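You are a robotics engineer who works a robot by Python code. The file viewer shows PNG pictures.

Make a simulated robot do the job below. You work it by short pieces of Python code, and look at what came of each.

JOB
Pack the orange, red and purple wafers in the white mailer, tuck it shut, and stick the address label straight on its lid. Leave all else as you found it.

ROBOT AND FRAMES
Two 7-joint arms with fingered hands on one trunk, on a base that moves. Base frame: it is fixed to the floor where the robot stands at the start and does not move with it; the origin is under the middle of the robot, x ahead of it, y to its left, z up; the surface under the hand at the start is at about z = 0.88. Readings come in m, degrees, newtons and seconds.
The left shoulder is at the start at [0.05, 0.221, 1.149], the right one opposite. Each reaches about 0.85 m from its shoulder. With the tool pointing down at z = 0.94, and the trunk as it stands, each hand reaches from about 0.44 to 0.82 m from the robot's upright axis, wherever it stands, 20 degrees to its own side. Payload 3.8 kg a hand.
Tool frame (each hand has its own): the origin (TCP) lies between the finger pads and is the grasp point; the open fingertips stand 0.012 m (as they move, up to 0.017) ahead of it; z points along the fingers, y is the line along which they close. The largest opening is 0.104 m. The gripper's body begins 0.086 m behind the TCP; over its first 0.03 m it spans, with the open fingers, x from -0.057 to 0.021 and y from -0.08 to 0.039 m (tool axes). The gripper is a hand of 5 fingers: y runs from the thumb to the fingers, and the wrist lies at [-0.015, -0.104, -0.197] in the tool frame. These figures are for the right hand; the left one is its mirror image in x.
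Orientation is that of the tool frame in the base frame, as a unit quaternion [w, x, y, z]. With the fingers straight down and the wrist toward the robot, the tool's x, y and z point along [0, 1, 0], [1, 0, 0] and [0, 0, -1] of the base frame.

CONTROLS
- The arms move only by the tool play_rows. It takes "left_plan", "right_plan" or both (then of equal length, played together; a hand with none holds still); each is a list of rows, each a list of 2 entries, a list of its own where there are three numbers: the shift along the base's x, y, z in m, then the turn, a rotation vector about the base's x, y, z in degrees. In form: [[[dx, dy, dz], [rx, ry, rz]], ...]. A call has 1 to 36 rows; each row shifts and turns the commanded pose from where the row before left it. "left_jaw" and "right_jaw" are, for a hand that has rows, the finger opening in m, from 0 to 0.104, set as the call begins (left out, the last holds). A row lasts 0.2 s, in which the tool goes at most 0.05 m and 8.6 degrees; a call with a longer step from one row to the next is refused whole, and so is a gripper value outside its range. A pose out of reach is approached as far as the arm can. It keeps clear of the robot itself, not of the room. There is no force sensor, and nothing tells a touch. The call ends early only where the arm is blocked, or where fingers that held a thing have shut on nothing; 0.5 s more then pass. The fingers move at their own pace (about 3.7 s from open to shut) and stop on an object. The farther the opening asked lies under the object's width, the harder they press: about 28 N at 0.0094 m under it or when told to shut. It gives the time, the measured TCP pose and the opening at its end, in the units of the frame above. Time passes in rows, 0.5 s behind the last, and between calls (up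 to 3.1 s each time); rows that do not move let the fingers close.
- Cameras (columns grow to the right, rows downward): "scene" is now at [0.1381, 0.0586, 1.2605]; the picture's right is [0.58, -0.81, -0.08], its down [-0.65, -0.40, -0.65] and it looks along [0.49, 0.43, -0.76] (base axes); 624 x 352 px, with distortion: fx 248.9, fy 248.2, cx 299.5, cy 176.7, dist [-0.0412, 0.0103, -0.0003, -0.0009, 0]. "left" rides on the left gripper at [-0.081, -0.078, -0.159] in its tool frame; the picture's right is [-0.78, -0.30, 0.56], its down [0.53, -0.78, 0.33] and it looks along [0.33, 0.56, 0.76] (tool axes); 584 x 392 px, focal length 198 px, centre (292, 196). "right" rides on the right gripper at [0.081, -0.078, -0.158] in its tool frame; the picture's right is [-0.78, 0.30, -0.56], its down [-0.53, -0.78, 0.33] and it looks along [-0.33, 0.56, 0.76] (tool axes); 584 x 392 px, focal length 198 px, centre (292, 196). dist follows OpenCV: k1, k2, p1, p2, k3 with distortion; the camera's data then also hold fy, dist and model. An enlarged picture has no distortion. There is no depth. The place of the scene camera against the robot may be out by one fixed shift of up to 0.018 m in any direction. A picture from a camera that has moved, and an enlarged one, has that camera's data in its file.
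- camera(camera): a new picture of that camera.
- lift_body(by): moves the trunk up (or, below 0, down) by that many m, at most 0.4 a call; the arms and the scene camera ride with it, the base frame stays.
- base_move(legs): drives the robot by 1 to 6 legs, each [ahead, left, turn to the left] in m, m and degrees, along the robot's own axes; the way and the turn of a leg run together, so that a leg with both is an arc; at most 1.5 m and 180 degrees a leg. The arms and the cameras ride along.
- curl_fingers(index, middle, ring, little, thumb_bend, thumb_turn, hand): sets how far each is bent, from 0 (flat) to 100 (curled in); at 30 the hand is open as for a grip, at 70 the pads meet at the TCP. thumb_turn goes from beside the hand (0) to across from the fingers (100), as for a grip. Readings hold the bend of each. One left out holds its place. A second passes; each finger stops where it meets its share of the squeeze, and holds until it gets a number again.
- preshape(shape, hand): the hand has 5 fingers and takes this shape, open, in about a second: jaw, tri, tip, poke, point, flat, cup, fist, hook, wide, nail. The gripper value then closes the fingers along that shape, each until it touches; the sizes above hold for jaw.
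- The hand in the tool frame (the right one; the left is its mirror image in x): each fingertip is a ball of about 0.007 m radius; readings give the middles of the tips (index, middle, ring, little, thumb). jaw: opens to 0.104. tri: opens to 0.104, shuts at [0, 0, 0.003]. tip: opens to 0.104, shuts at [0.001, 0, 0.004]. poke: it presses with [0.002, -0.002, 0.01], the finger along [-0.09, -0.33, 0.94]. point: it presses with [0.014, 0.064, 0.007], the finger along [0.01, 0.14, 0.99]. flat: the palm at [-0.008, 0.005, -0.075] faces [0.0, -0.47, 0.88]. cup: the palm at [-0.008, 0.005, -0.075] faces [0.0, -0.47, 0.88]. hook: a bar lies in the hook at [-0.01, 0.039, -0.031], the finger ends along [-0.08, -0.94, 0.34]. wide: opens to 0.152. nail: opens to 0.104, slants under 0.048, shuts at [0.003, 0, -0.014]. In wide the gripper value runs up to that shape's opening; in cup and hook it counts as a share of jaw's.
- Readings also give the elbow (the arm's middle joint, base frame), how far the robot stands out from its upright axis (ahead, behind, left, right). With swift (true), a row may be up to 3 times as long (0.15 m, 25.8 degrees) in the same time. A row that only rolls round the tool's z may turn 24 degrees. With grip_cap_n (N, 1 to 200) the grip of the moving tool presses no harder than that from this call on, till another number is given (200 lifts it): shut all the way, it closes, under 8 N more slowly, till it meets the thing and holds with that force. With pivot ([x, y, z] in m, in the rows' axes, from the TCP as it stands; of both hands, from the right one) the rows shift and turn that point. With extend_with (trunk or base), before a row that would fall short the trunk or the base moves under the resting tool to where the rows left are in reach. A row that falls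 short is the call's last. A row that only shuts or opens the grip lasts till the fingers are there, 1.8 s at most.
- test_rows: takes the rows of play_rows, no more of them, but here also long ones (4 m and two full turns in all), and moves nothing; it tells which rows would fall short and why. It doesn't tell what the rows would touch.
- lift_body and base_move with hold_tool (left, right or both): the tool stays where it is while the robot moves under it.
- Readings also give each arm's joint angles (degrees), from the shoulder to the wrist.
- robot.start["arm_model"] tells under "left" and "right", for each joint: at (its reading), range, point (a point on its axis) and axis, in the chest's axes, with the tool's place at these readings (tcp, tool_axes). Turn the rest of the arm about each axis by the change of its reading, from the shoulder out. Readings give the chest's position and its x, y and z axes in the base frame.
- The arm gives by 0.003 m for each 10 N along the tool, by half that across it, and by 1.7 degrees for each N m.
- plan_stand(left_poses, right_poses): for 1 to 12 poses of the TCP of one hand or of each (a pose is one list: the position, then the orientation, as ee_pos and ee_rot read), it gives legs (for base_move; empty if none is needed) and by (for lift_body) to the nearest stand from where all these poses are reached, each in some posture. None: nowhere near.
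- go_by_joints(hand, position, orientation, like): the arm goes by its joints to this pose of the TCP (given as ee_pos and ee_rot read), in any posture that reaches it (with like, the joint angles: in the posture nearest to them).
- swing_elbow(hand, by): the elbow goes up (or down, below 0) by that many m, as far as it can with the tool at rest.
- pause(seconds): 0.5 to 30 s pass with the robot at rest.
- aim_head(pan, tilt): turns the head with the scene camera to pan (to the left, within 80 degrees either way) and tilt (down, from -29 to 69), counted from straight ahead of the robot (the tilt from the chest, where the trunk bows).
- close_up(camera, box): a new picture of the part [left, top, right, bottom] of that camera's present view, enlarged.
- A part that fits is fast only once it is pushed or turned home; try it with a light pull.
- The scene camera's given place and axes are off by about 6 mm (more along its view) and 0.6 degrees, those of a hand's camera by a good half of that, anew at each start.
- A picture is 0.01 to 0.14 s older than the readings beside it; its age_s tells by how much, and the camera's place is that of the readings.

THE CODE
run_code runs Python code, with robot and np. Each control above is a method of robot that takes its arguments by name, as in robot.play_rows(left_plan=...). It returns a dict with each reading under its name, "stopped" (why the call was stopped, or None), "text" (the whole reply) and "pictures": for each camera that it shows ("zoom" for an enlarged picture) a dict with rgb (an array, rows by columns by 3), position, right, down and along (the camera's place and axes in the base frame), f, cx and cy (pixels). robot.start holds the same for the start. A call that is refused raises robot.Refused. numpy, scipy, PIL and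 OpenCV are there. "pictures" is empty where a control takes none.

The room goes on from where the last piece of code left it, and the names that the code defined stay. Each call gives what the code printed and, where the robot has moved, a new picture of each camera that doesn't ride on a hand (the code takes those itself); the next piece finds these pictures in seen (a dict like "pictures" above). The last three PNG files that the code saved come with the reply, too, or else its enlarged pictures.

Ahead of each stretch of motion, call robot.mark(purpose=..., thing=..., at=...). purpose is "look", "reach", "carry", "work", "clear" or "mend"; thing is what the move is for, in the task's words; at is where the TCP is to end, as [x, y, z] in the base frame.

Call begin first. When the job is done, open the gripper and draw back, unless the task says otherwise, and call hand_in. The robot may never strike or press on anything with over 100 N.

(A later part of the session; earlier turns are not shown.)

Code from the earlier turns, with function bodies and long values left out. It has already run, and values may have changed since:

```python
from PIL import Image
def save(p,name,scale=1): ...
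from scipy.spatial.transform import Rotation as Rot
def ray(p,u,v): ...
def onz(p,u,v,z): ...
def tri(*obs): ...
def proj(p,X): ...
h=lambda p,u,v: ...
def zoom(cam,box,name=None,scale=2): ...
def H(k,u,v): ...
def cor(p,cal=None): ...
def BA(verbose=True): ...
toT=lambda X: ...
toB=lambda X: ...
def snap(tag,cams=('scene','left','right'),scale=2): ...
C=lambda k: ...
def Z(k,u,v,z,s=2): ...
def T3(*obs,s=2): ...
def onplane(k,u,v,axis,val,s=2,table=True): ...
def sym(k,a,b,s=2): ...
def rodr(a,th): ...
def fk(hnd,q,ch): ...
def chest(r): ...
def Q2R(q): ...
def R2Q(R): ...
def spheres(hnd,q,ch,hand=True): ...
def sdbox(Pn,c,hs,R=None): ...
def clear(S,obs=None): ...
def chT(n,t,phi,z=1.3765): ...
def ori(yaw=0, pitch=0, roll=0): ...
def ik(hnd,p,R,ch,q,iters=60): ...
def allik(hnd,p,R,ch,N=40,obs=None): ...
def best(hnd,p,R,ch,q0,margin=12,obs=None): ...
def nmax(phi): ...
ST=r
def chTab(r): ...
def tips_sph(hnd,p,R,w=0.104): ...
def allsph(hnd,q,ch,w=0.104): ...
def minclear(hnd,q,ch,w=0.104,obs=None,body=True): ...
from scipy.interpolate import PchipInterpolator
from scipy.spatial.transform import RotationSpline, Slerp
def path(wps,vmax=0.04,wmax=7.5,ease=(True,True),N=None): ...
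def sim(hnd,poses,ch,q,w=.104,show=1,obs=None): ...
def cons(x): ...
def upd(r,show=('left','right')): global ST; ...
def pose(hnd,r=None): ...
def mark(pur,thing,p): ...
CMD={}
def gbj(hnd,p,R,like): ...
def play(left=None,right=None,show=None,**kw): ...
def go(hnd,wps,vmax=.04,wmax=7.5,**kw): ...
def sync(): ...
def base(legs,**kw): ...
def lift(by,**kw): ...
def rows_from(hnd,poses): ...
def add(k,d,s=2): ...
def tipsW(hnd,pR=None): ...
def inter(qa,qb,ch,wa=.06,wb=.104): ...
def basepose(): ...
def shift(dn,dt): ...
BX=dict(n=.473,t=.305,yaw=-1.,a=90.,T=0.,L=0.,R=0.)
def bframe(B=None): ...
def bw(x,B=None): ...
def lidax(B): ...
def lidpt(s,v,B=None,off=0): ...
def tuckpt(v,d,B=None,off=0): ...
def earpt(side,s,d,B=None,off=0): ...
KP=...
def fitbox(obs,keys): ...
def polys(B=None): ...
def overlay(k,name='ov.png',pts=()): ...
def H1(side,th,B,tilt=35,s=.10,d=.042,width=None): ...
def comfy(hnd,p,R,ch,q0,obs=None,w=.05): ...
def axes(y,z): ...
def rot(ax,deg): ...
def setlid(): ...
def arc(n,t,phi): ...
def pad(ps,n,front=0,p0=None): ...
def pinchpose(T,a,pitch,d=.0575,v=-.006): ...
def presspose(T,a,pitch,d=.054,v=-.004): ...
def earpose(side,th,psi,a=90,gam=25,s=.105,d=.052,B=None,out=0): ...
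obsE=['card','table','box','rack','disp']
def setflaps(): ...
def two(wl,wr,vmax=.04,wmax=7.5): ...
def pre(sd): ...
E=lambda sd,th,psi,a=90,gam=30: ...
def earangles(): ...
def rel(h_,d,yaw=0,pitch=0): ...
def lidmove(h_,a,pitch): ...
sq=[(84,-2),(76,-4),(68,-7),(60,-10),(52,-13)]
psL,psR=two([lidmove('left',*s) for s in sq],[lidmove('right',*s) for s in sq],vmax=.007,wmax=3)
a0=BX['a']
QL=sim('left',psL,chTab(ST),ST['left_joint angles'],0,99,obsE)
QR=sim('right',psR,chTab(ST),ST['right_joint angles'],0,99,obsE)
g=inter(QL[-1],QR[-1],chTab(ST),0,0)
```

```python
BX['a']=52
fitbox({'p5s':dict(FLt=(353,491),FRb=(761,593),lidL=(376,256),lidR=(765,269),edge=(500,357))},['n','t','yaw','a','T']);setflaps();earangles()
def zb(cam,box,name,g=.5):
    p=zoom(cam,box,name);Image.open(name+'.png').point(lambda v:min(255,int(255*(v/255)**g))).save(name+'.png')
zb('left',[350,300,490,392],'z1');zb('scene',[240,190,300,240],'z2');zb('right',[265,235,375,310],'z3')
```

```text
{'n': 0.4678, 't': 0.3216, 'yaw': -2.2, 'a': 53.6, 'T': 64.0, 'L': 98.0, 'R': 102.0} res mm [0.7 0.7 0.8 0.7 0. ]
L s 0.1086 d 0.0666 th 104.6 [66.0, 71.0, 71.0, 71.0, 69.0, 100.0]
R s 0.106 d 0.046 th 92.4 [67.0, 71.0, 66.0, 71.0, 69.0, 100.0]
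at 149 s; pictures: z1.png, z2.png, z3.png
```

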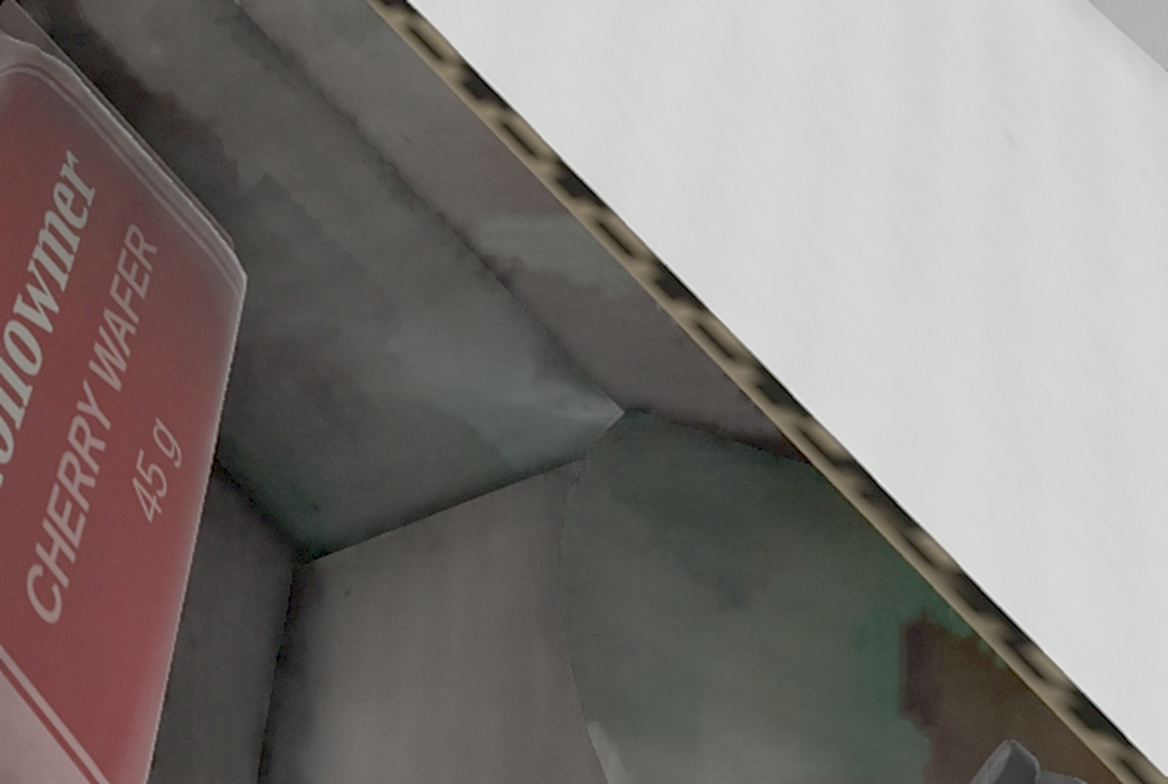

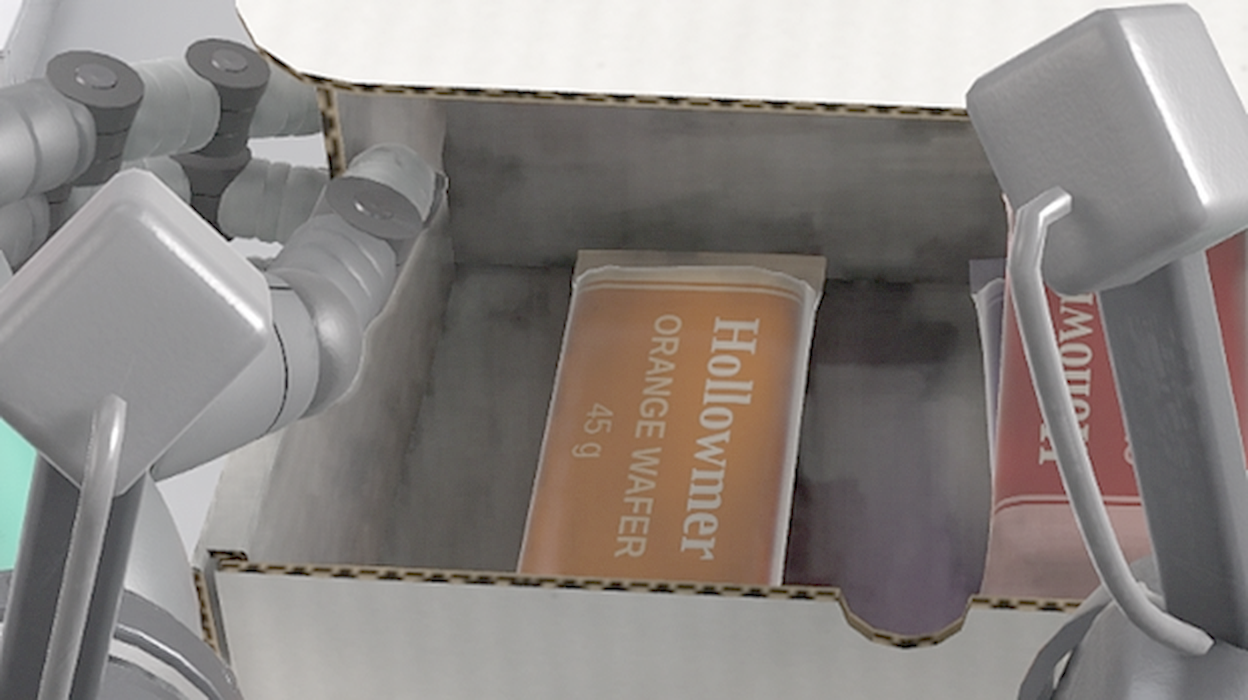

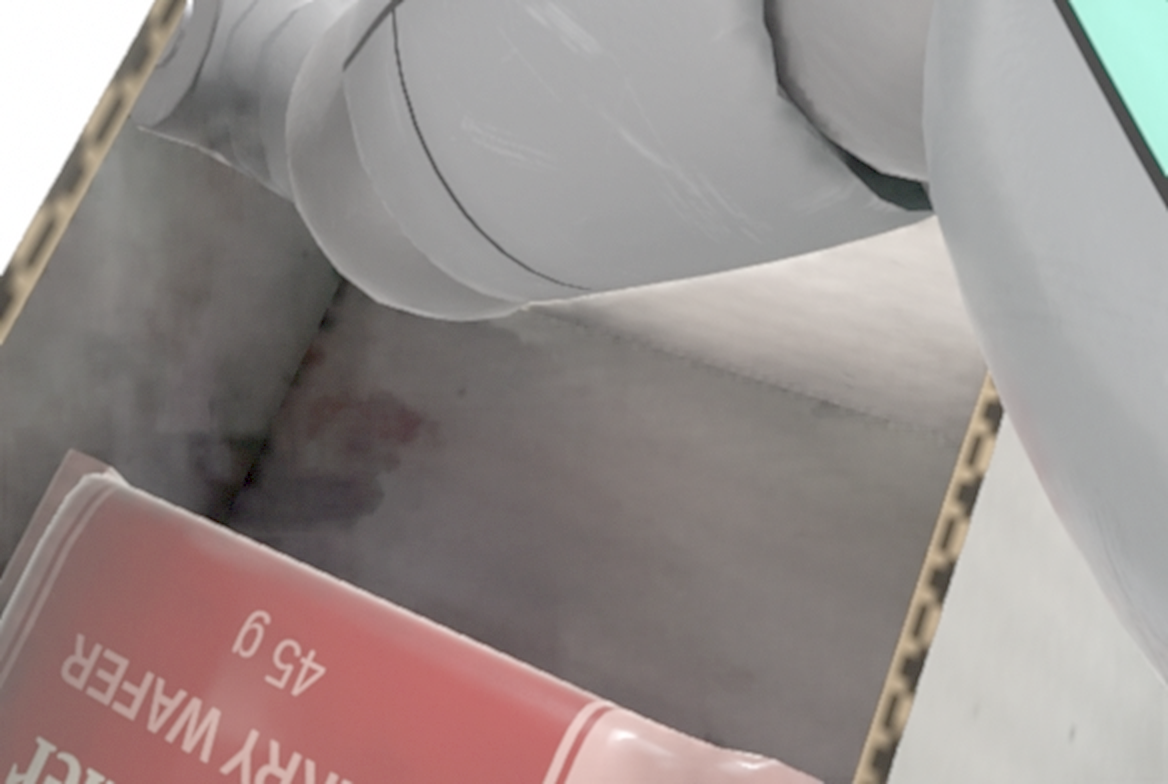

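```python
psL=path([CMD['left'],rel('left',[0,.005,0])],N=5);psR=path([CMD['right'],rel('right',[0,-.007,-.002])],N=5)
mark('clear',"left ear of the mailer's lid",[.30,.50,1.04])
r=play(left=psL,right=psR,left_jaw=.026)
BX['L']=88.;BX['R']=92.;setflaps()
RL=ori(-75,4,-2)
def lidhold(a,s=.105,v=.02,off=.0085,R=RL):
    B=dict(BX,a=a);es,ei=lidax(B);nrm=-bframe(B)[1]@ei
    tp=np.array(ST['left_fingertips'])@R.T;i=np.argmin(tp@nrm)
    return lidpt(s,v,B,off)-tp[i],R
print(lidhold(53),tipsW('left',lidhold(53)))
p0,R0=CMD['left'];sl=Slerp([0,1],Rot.from_matrix([R0,RL]))
wp=[CMD['left'],(p0+[-.036,.014,.004],R0),(np.array([.305,.505,1.05]),sl(.15).as_matrix()),(np.array([.35,.47,1.145]),sl(.55).as_matrix()),(np.array([.415,.36,1.115]),sl(.95).as_matrix()),lidhold(BX['a'],off=.015)]
psL=path(wp,vmax=.03)
QL=sim('left',psL,chTab(ST),ST['left_joint angles'],.026,1);print(min(inter(q,ST['right_joint angles'],chTab(ST),.026,0) for q in QL))
zoom('scene',[190,110,420,280],'p6s');
```

```text
t 151.5 base [-0.202   0.3024] 0.3 chest [-0.2193  0.3008  1.2605]
left [0.3549 0.4206 1.0099] ypr [ 60.6  -6.1 -71.3] w 0.0263 q [10.4, 23.3, -35.2, 113.1, -41.8, -57.1, 137.9] elb [-0.117  0.622  0.99 ] (-0.0, 'earL', 32)
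right [0.3608 0.218  1.0163] ypr [-80.4  -2.   73.4] w 0.0018 q [28.8, 16.3, -54.7, 100.9, -46.3, -89.5, 155.6] elb [-0.034  0.022  1.011] (-0.005, 'earR', 35)
(array([0.4177, 0.3231, 1.0503]), array([[ 0.9647,  0.2582, -0.0518],
       [ 0.261 , -0.9636,  0.0583],
       [-0.0348, -0.0698, -0.997 ]])) [[0.4166 0.3039 1.0455]
 [0.4336 0.3071 1.0454]
 [0.4493 0.3101 1.0479]
 [0.4643 0.312  1.0587]
 [0.4122 0.3438 1.049 ]]
0 [0.342 0.423 1.012] [  9.  25. -35. 115. -42. -58. 138.] 0.0 (-0.007, 'earL', 32) [-0.13  0.63  0.99]
1 [0.321 0.433 1.015] [  5.  27. -34. 120. -42. -58. 138.] 0.0 (0.005, 'earL', 32) [-0.15  0.64  0.99]
2 [0.312 0.459 1.024] [  2.  35. -30. 125. -37. -55. 137.] 0.0 (0.031, 'earL', 32) [-0.16  0.68  1.01]
3 [0.307 0.485 1.035] [  0.  46. -25. 128. -29. -49. 135.] 0.0 (0.047, 'earL', 35) [-0.16  0.72  1.05]
4 [0.305 0.503 1.046] [ -1.  56. -22. 129. -22. -42. 134.] 0.0 (0.059, 'tuck', 35) [-0.17  0.76  1.08]
5 [0.306 0.505 1.059] [  1.  63. -21. 129. -15. -37. 131.] 0.0 (0.059, 'tuck', 35) [-0.16  0.78  1.12]
6 [0.309 0.503 1.074] [  6.  70. -23. 128.  -8. -32. 126.] 0.0 (0.057, 'tuck', 35) [-0.15  0.79  1.15]
7 [0.313 0.499 1.09 ] [ 16.  75. -29. 127.   3. -26. 118.] 0.0 (0.056, 'tuck', 35) [-0.14  0.8   1.18]
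8 [0.319 0.495 1.106] [ 29.  77. -39. 124.  18. -21. 103.] 0.0 (0.057, 'tuck', 35) [-0.13  0.8   1.2 ]
9 [0.326 0.49  1.12 ] [ 46.  78. -51. 121.  41. -19.  79.] 0.0 (0.061, 'tuck', 35) [-0.11  0.8   1.21]
10 [0.334 0.484 1.133] [ 60.  76. -61. 117.  66. -20.  52.] 0.0 (0.065, 'tuck', 35) [-0.1   0.8   1.22]
11 [0.342 0.477 1.142] [ 66.  73. -64. 112.  84. -25.  31.] 0.0 (0.068, 'tuck', 35) [-0.08  0.79  1.22]
12 [0.35  0.47  1.145] [ 69.  68. -64. 107.  94. -32.  16.] 0.0 (0.067, 'tuck', 35) [-0.06  0.78  1.22]
13 [0.358 0.461 1.144] [ 72.  63. -63. 101.  99. -39.   6.] 0.0 (0.062, 'tuck', 35) [-0.03  0.77  1.22]
14 [0.366 0.45  1.143] [ 74.  58. -63.  95. 101. -45.  -2.] 0.0 (0.056, 'tuck', 35) [-0.01  0.76  1.22]
15 [0.375 0.438 1.141] [ 77.  52. -63.  89. 102. -52.  -9.] 0.0 (0.05, 'tuck', 35) [0.01 0.74 1.22]
16 [0.383 0.425 1.138] [ 79.  46. -64.  82. 103. -58. -16.] 0.0 (0.043, 'tuck', 35) [0.04 0.71 1.22]
17 [0.392 0.411 1.134] [ 82.  39. -66.  75. 103. -64. -22.] 0.0 (0.038, 'tuck', 35) [0.06 0.69 1.23]
18 [0.4   0.394 1.129] [ 85.  33. -67.  66. 103. -69. -29.] 0.0 (0.035, 'tuck', 35) [0.08 0.66 1.24]
19 [0.409 0.375 1.122] [ 87.  25. -69.  57. 102. -73. -36.] 0.0 (0.033, 'lid', 35) [0.09 0.62 1.25]
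20 [0.417 0.352 1.108] [ 89.  16. -71.  46. 101. -76. -44.] 0.0 (0.028, 'lid', 35) [0.11 0.58 1.25]
21 [0.421 0.337 1.083] [ 88.  11. -72.  39. 101. -76. -48.] 0.0 (0.018, 'lid', 35) [0.11 0.55 1.25]
22 [0.423 0.328 1.064] [ 88.   8. -73.  35. 100. -75. -51.] 0.0 (0.009, 'lid', 35) [0.11 0.53 1.24]
23 [0.424 0.323 1.055] [ 87.   6. -73.  32. 100. -75. -52.] 0.0 (0.005, 'lid', 35) [0.11 0.53 1.24]
0.049
at 152 s; pictures: scene, p6s.png
```

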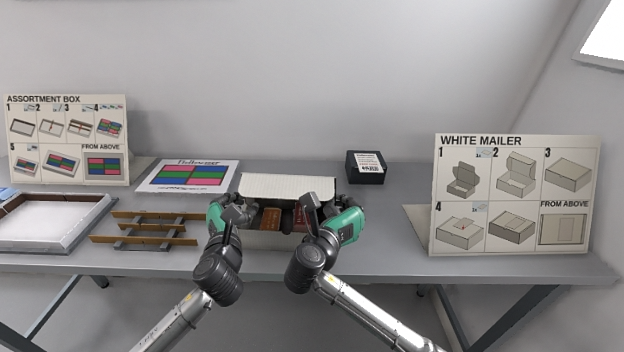

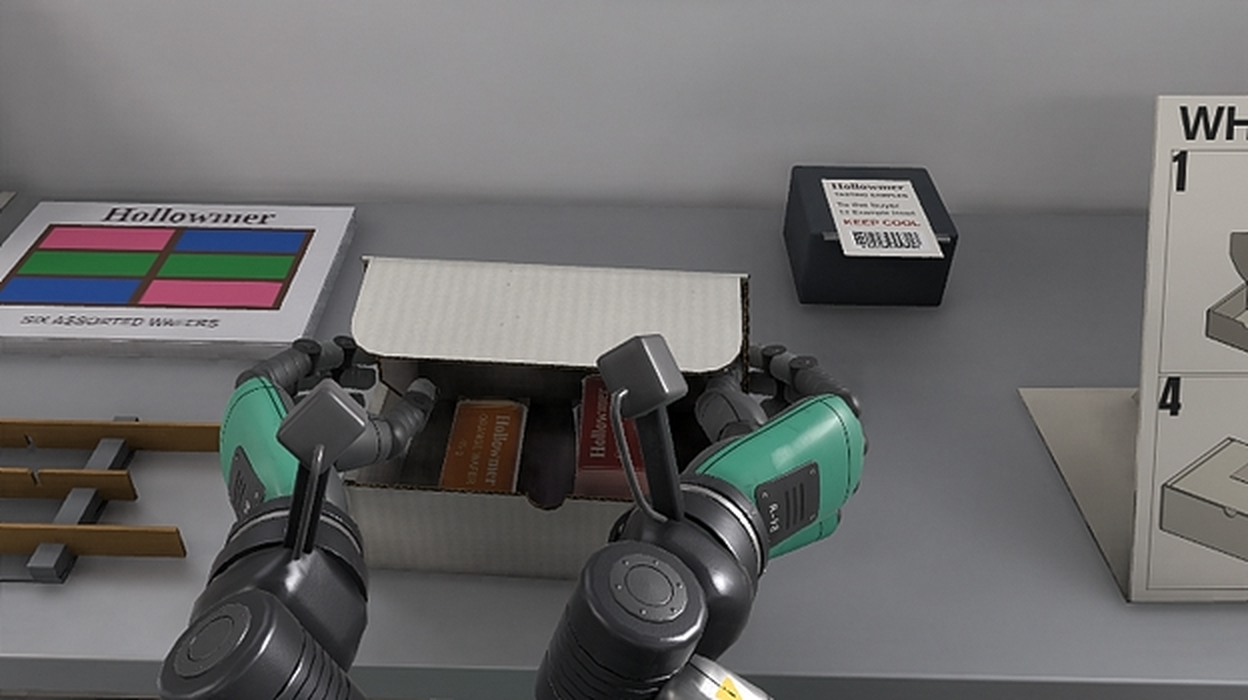

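```python
fitbox({'p6s':dict(FLt=(338,483),lidL=(362,257),lidR=(749,275),edge=(450,362),edge2=(700,373))},['n','t','yaw','a']);setflaps()
print(Z('p6s',400,571,.889),Z('p6s',560,578,.889),KP['FLb'](BX),KP['FRb'](BX))
wp=[CMD['left'],(p0+[-.036,.016,.004],R0),(np.array([.305,.51,1.05]),sl(.15).as_matrix()),(np.array([.35,.475,1.14]),sl(.55).as_matrix()),(np.array([.412,.375,1.112]),sl(.95).as_matrix()),lidhold(BX['a'],v=.03,off=.017)]
mark('reach',"top of the mailer's lid",wp[-1][0])
r=play(left=path(wp,vmax=.03))
snap('p7',['left','right']);zoom('scene',[190,110,420,280],'p7s');print(tipsW('left'))
```

```text
{'n': 0.4727, 't': 0.3297, 'yaw': -2.9, 'a': 51.6, 'T': 64.0, 'L': 88.0, 'R': 92.0} res mm [0.6 0.2 0.8 0.5 0.5]
[0.3209 0.4282 0.889 ] [0.3181 0.33   0.889 ] [0.326  0.4564 0.889 ] [0.3139 0.2187 0.889 ]
t 156.9 base [-0.202   0.3024] 0.3 chest [-0.2191  0.3003  1.2604]
left [0.4262 0.3411 1.0532] ypr [-74.7   3.8  -2. ] w 0.0258 q [85.7, 8.1, -69.0, 33.9, 97.0, -76.3, -53.1] elb [0.112 0.537 1.236] (0.004, 'lid', 35)
[[0.4262 0.3204 1.048 ]
 [0.4422 0.3251 1.0484]
 [0.4579 0.3282 1.0509]
 [0.4729 0.3302 1.0617]
 [0.4206 0.3616 1.0518]]
at 157 s; pictures: scene, p7l.png, p7r.png, p7s.png
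```

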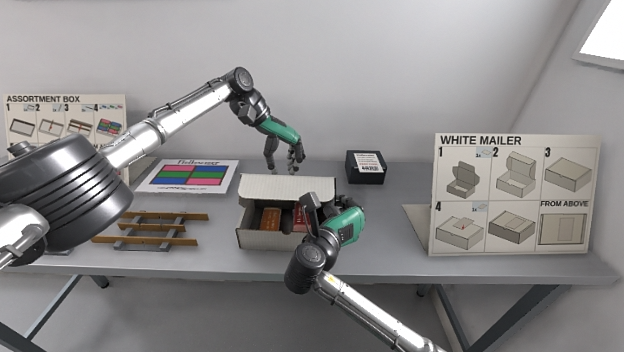

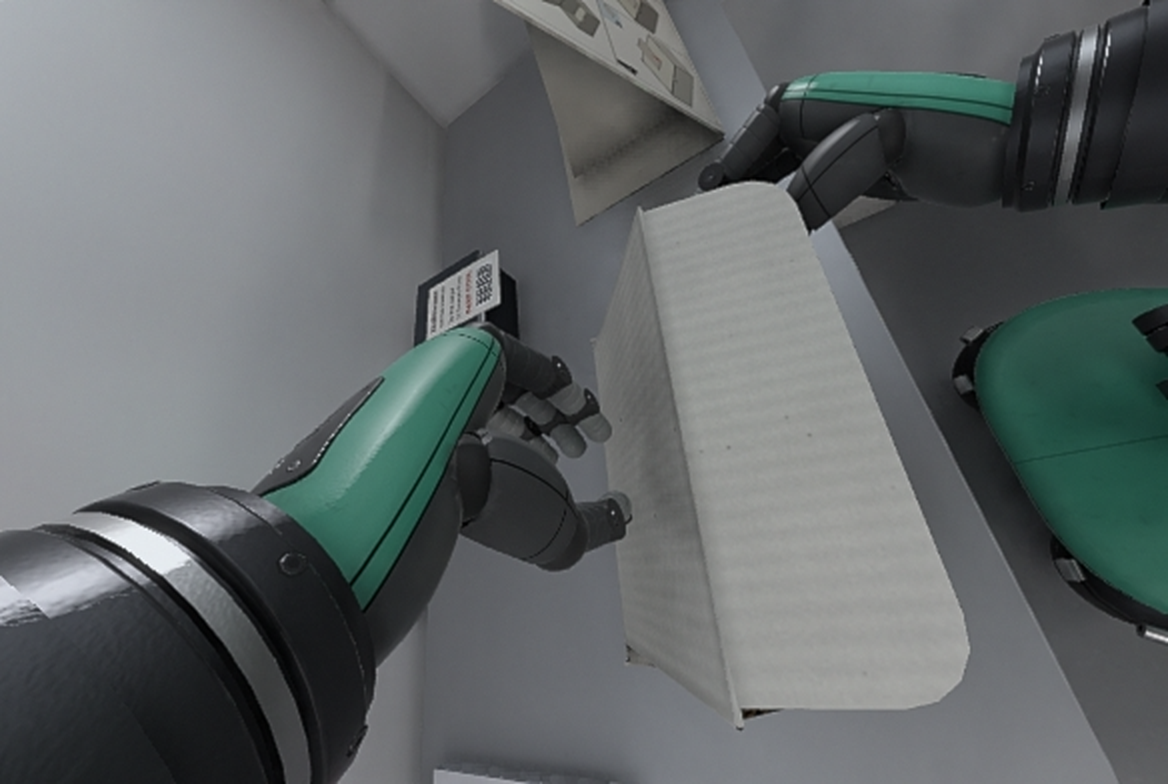

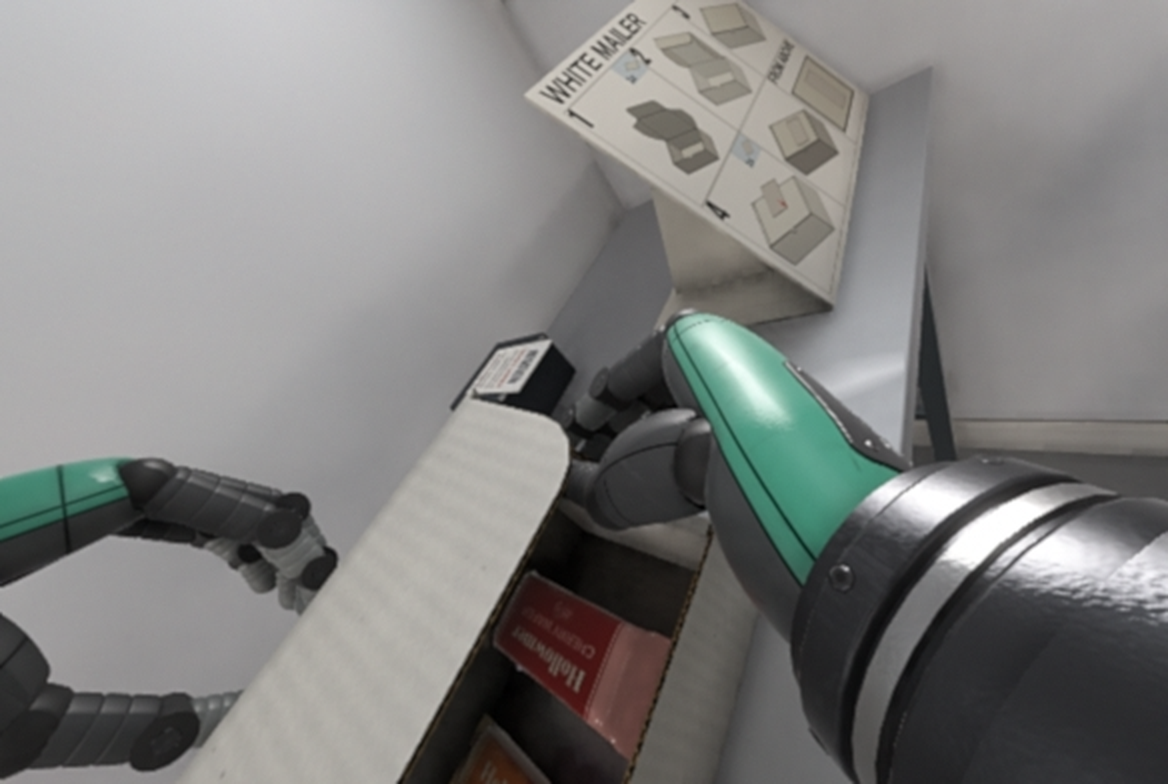

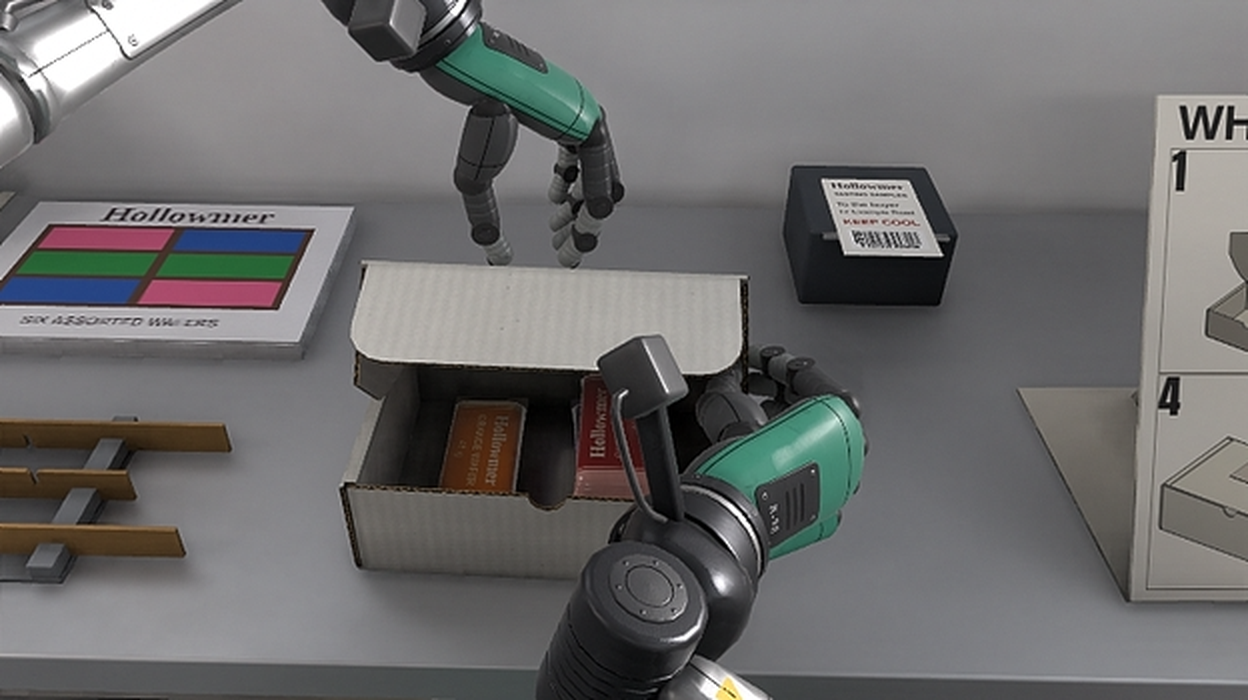

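```python
fitbox({'p7s':dict(FLt=(339,484),FLb=(358,568),lidL=(361,261),lidR=(749,276),edge=(450,365),edge2=(700,373),earL=(356,384))},['n','t','yaw','a','L']);setflaps()
overlay('p7l','ov1.png',tipsW('left'));zb('scene',[232,190,280,235],'z2',.7)
```

```text
{'n': 0.4722, 't': 0.3298, 'yaw': -2.2, 'a': 51.4, 'T': 64.0, 'L': 85.0, 'R': 92.0} res mm [1.3 1.4 1.  0.7 0.6 0.8 1.5]
at 157 s; pictures: ov1.png, z2.png
```

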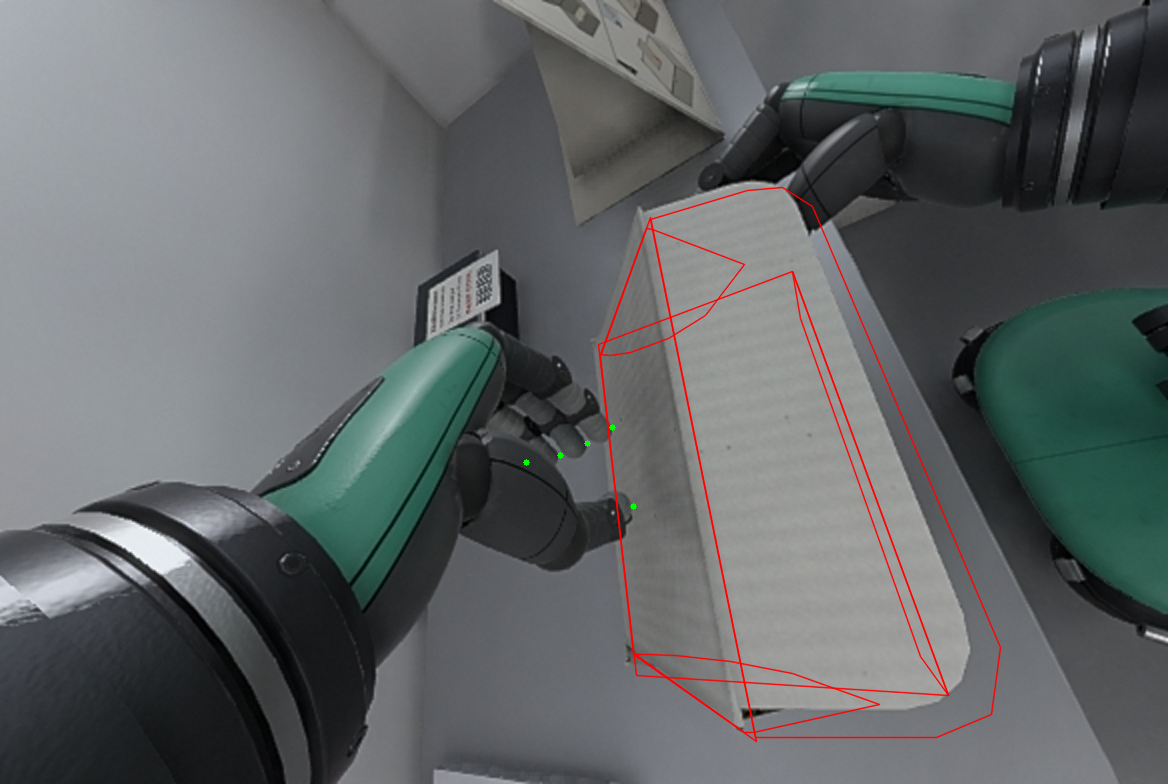

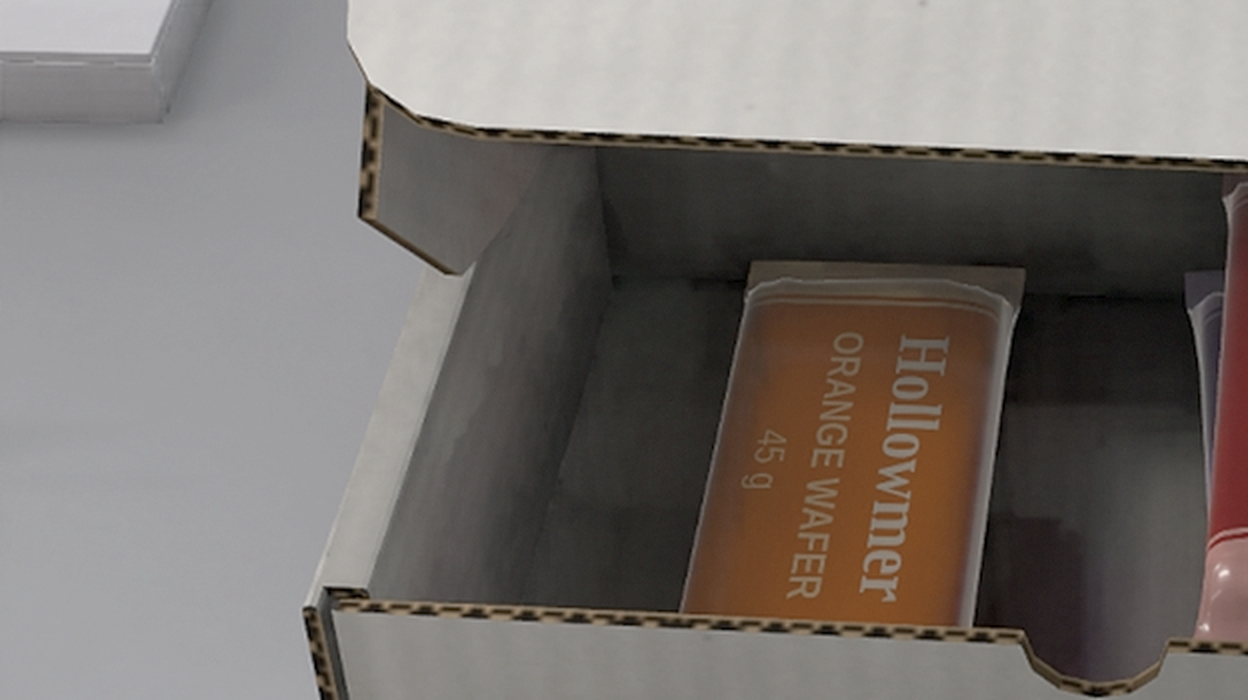

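```python
r=go('left',[lidhold(BX['a'],v=.03,off=.0075)],vmax=.005)
mark('clear',"right ear of the mailer's lid",[.29,.22,1.01])
r=play(right=path([CMD['right'],rel('right',[-.001,.002,0])],N=4),right_jaw=.026)
zoom('scene',[190,110,420,280],'p8s');snap('p8',['left','right']);print(ST['right_fingertips'])
```

```text
t 158.0 base [-0.202   0.3024] 0.3 chest [-0.2191  0.3003  1.2604]
left [0.4185 0.3412 1.0492] ypr [-74.7   3.8  -2. ] w 0.0258 q [84.0, 11.4, -69.2, 40.7, 96.3, -75.2, -49.8] elb [0.11  0.556 1.227] (-0.005, 'lid', 35)
t 160.0 base [-0.202   0.3023] 0.3 chest [-0.2175  0.301   1.261 ]
right [0.3611 0.2188 1.0125] ypr [-80.4  -2.   72.7] w 0.0263 q [28.7, 15.9, -54.9, 100.5, -46.3, -89.6, 155.3] elb [-0.033  0.022  1.008] (-0.002, 'earR', 35)
[[0.0053, 0.0203, 0.0036], [-0.0092, 0.02, 0.0031], [-0.0271, 0.0202, 0.001], [-0.0433, 0.0235, -0.0116], [0.0001, -0.0225, 0.0028]]
at 160 s; pictures: scene, p8s.png, p8l.png, p8r.png
```

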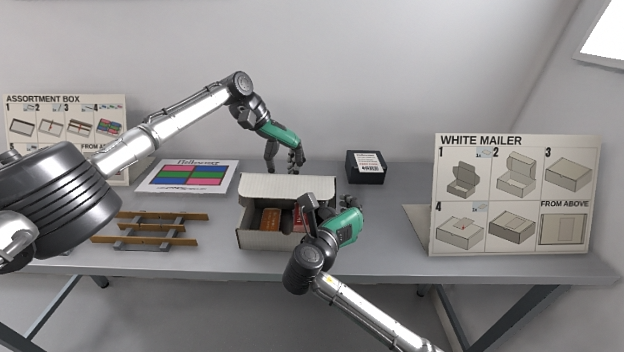

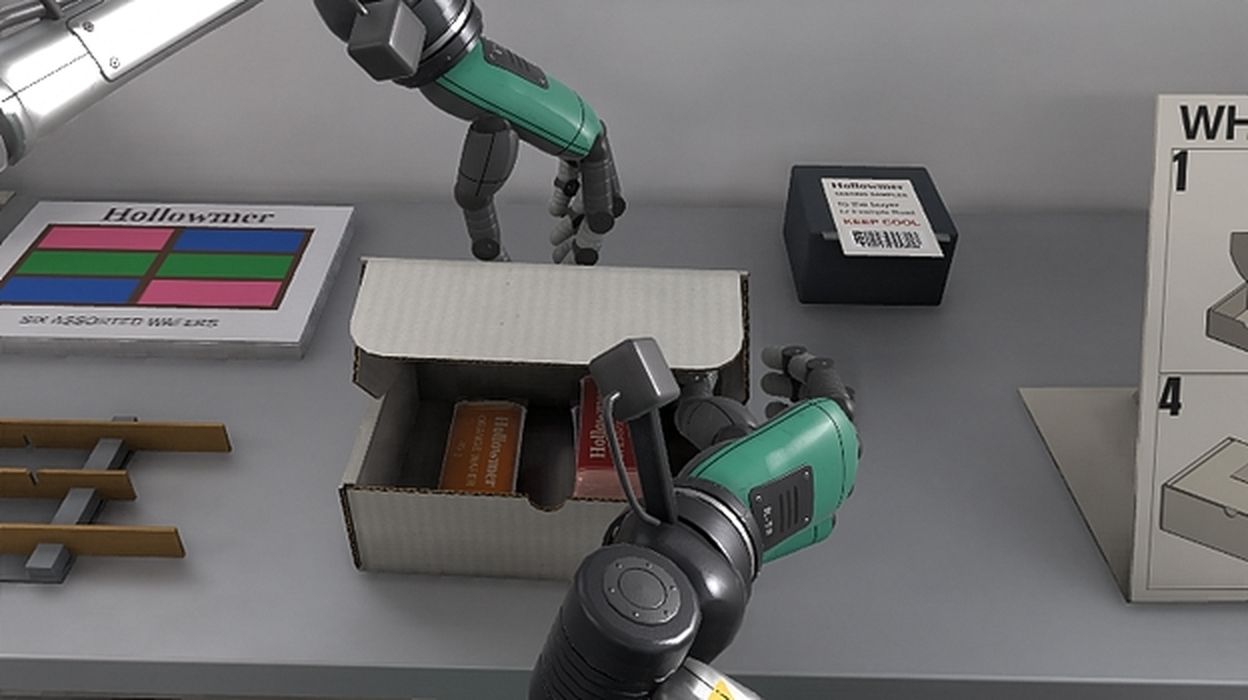

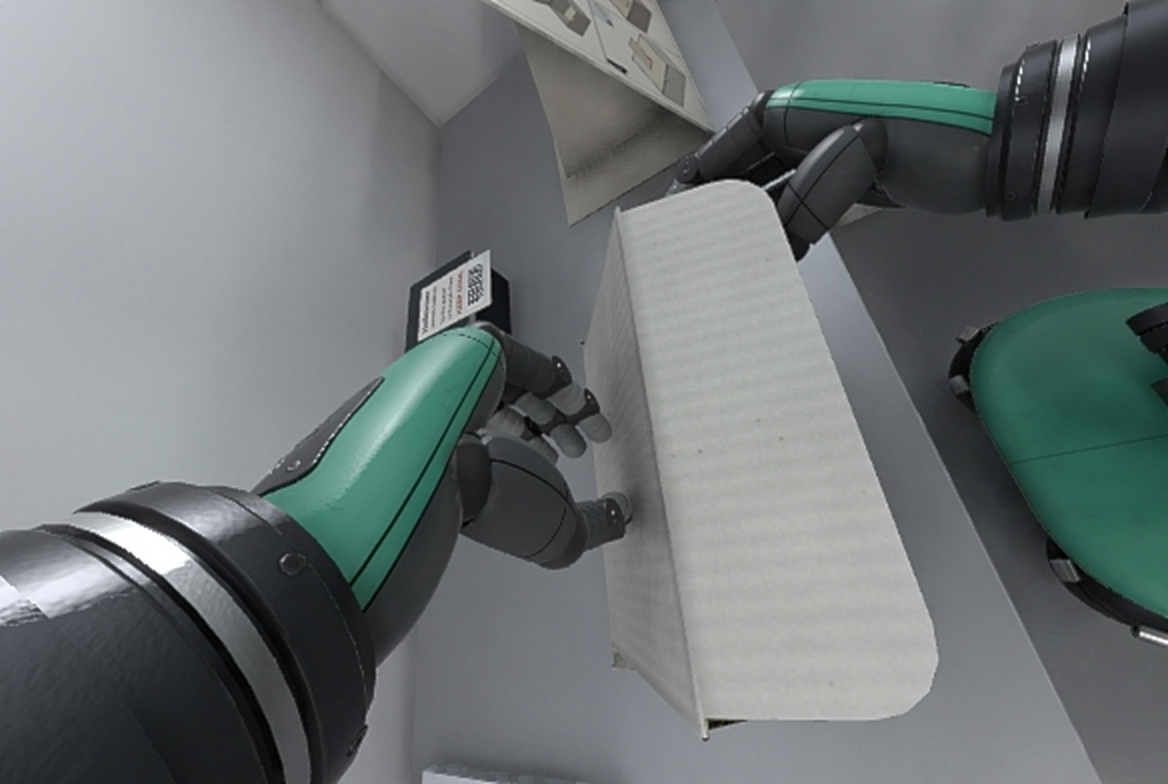

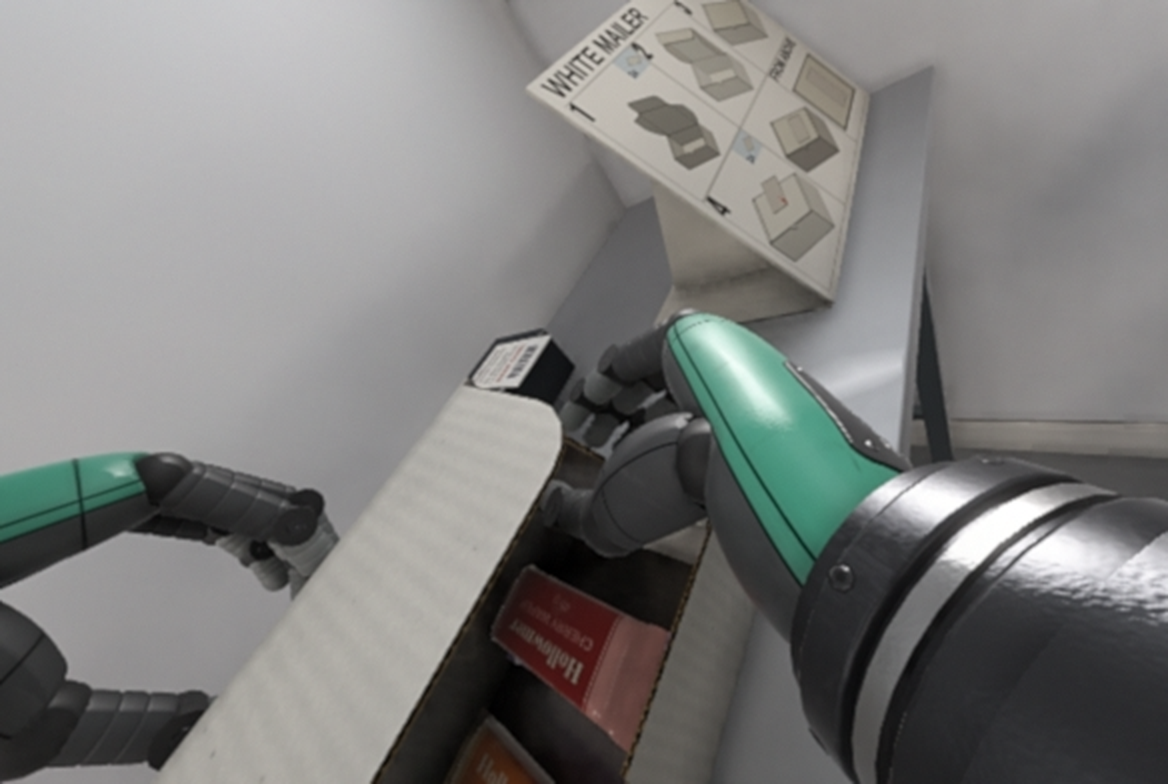

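```python
fitbox({'p8s':dict(FLt=(338,487),FLb=(357,571),lidL=(360,258),lidR=(749,272),edge=(450,360),edge2=(700,369))},['n','t','yaw','a']);setflaps()
tipR=np.array([-.003,.0375,.0035])
def push(T,a,pitch,d=.040,v=0.005,off=.0075):
    R=ori(BX['yaw'],pitch,1);return tuckpt(v,d,dict(BX,T=T,a=a),off)-R@tipR,R
tg=push(64,BX['a'],-38,off=.014);p0,R0=CMD['right'];sl=Slerp([0,1],Rot.from_matrix([R0,tg[1]]))
wp=[CMD['right'],(p0+[-.06,0,.003],R0),(np.array([.265,.25,1.03]),sl(.35).as_matrix()),(tg[0]+[-.045,-.015,.018],sl(.9).as_matrix()),tg]
psR=path(wp,vmax=.03)
QR=sim('right',psR,chTab(ST),ST['right_joint angles'],.06,1);print(min(inter(ST['left_joint angles'],q,chTab(ST),.026,.06) for q in QR))
```

```text
{'n': 0.4707, 't': 0.3308, 'yaw': -1.8, 'a': 52.4, 'T': 64.0, 'L': 85.0, 'R': 92.0} res mm [1.5 1.1 0.5 0.5 0.  0.4]
0 [0.35  0.219 1.014] [ 28.  17. -55. 103. -47. -91. 155.] 0.0 (0.013, 'earR', 35) [-0.04  0.02  1.01]
1 [0.328 0.219 1.015] [ 25.  18. -56. 107. -48. -93. 154.] 0.0 (0.018, 'earR', 35) [-0.05  0.01  1.  ]
2 [0.3   0.219 1.017] [ 23.  20. -58. 112. -50. -96. 154.] 0.0 (0.038, 'earR', 35) [-0.06  0.01  1.  ]
3 [0.282 0.225 1.021] [ 23.  22. -61. 116. -51. -97. 148.] 0.0 (0.046, 'tuck', 32) [-0.07 -0.    1.  ]
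4 [0.274 0.232 1.023] [ 23.  24. -63. 118. -51. -97. 142.] 0.0 (0.038, 'tuck', 32) [-0.06 -0.01  1.  ]
5 [0.269 0.239 1.026] [ 25.  25. -65. 120. -50. -97. 136.] 0.0 (0.031, 'tuck', 32) [-0.06 -0.02  1.01]
6 [0.266 0.247 1.029] [ 26.  26. -66. 121. -49. -96. 129.] 0.0 (0.023, 'tuck', 32) [-0.05 -0.02  1.01]
7 [0.264 0.256 1.034] [ 28.  26. -67. 122. -47. -96. 122.] 0.0 (0.017, 'tuck', 32) [-0.05 -0.02  1.02]
8 [0.263 0.267 1.042] [ 31.  26. -68. 123. -45. -96. 114.] 0.0 (0.014, 'tuck', 32) [-0.04 -0.02  1.02]
9 [0.263 0.278 1.051] [ 33.  25. -69. 124. -42. -96. 107.] 0.0 (0.014, 'tuck', 32) [-0.02 -0.02  1.03]
10 [0.262 0.29  1.06 ] [ 36.  24. -69. 125. -39. -96.  99.] 0.0 (0.018, 'tuck', 32) [-0.01 -0.01  1.03]
11 [0.262 0.303 1.07 ] [ 39.  23. -70. 125. -36. -96.  92.] 0.0 (0.024, 'tuck', 33) [-0.   -0.01  1.04]
12 [0.262 0.315 1.077] [ 42.  21. -70. 125. -32. -97.  84.] 0.0 (0.029, 'tuck', 33) [0.01 0.   1.05]
13 [0.261 0.328 1.081] [ 45.  20. -71. 124. -28. -97.  78.] 0.0 (0.033, 'tuck', 33) [0.02 0.01 1.05]
14 [0.28  0.338 1.074] [ 47.  18. -70. 119. -24. -94.  74.] 0.0 (0.02, 'tuck', 32) [0.03 0.02 1.06]
15 [0.298 0.342 1.067] [ 48.  18. -70. 116. -22. -91.  72.] 0.0 (0.009, 'tuck', 32) [0.04 0.02 1.07]
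16 [0.306 0.344 1.063] [ 49.  18. -70. 114. -21. -89.  72.] 0.0 (0.003, 'tuck', 32) [0.04 0.02 1.07]
0.055
at 160 s; pictures: none, as the robot has not moved
```

```python
mark('reach',"front flap of the mailer's lid",tg[0])
r=play(right=psR,right_jaw=.06)
tipR=np.mean(ST['right_fingertips'][:2],0);print(tipR)
sq=[(66,52,-38),(82,49,-41),(97,43,-45),(110,33,-49)]
psL,psR=two([lidhold(a,v=.029,off=.0075) for T,a,pi in sq],[push(*s) for s in sq],vmax=.006,wmax=3)
ss=np.linspace(0,3,len(psR)+1)[1:];f=PchipInterpolator([0,1,2,3],np.array(sq))
psL=[lidhold(f(s)[1],v=.029,off=.0075) for s in np.r_[0,ss]];psR=[push(*f(s)) for s in np.r_[0,ss]]
mark('work',"front flap, tucked into the mailer",push(112,19,-52)[0])
if not r['stopped']:r=play(left=psL,right=psR)
zoom('scene',[190,110,420,280],'p9s');snap('p9',['left','right'])
```

```text
t 163.7 base [-0.202   0.3023] 0.3 chest [-0.2175  0.3011  1.2611]
right [0.3054 0.3426 1.062 ] ypr [ -2.1 -37.8   1.2] w 0.0601 q [46.0, 16.5, -67.6, 113.7, -23.4, -88.0, 69.4] elb [0.031 0.024 1.06 ] (0.003, 'tuck', 32)
[-0.0028  0.0372  0.0039]
t 167.6 base [-0.202   0.3024] 0.3 chest [-0.219   0.3003  1.2605]
left [0.3924 0.3415 1.0248] ypr [-74.9   3.9  -1.9] w 0.0249 q [80.7, 18.8, -72.4, 55.2, 96.7, -71.1, -43.7] elb [0.102 0.59  1.206] (-0.014, 'lid', 37)
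right [0.2986 0.343  0.9779] ypr [ -1.8 -49.5   1.1] w 0.0601 q [39.2, 19.0, -78.8, 104.1, -46.1, -80.2, 87.2] elb [0.001 0.014 1.033] (0.018, 'tuck', 38)
at 168 s; pictures: scene, p9s.png, p9l.png, p9r.png
```

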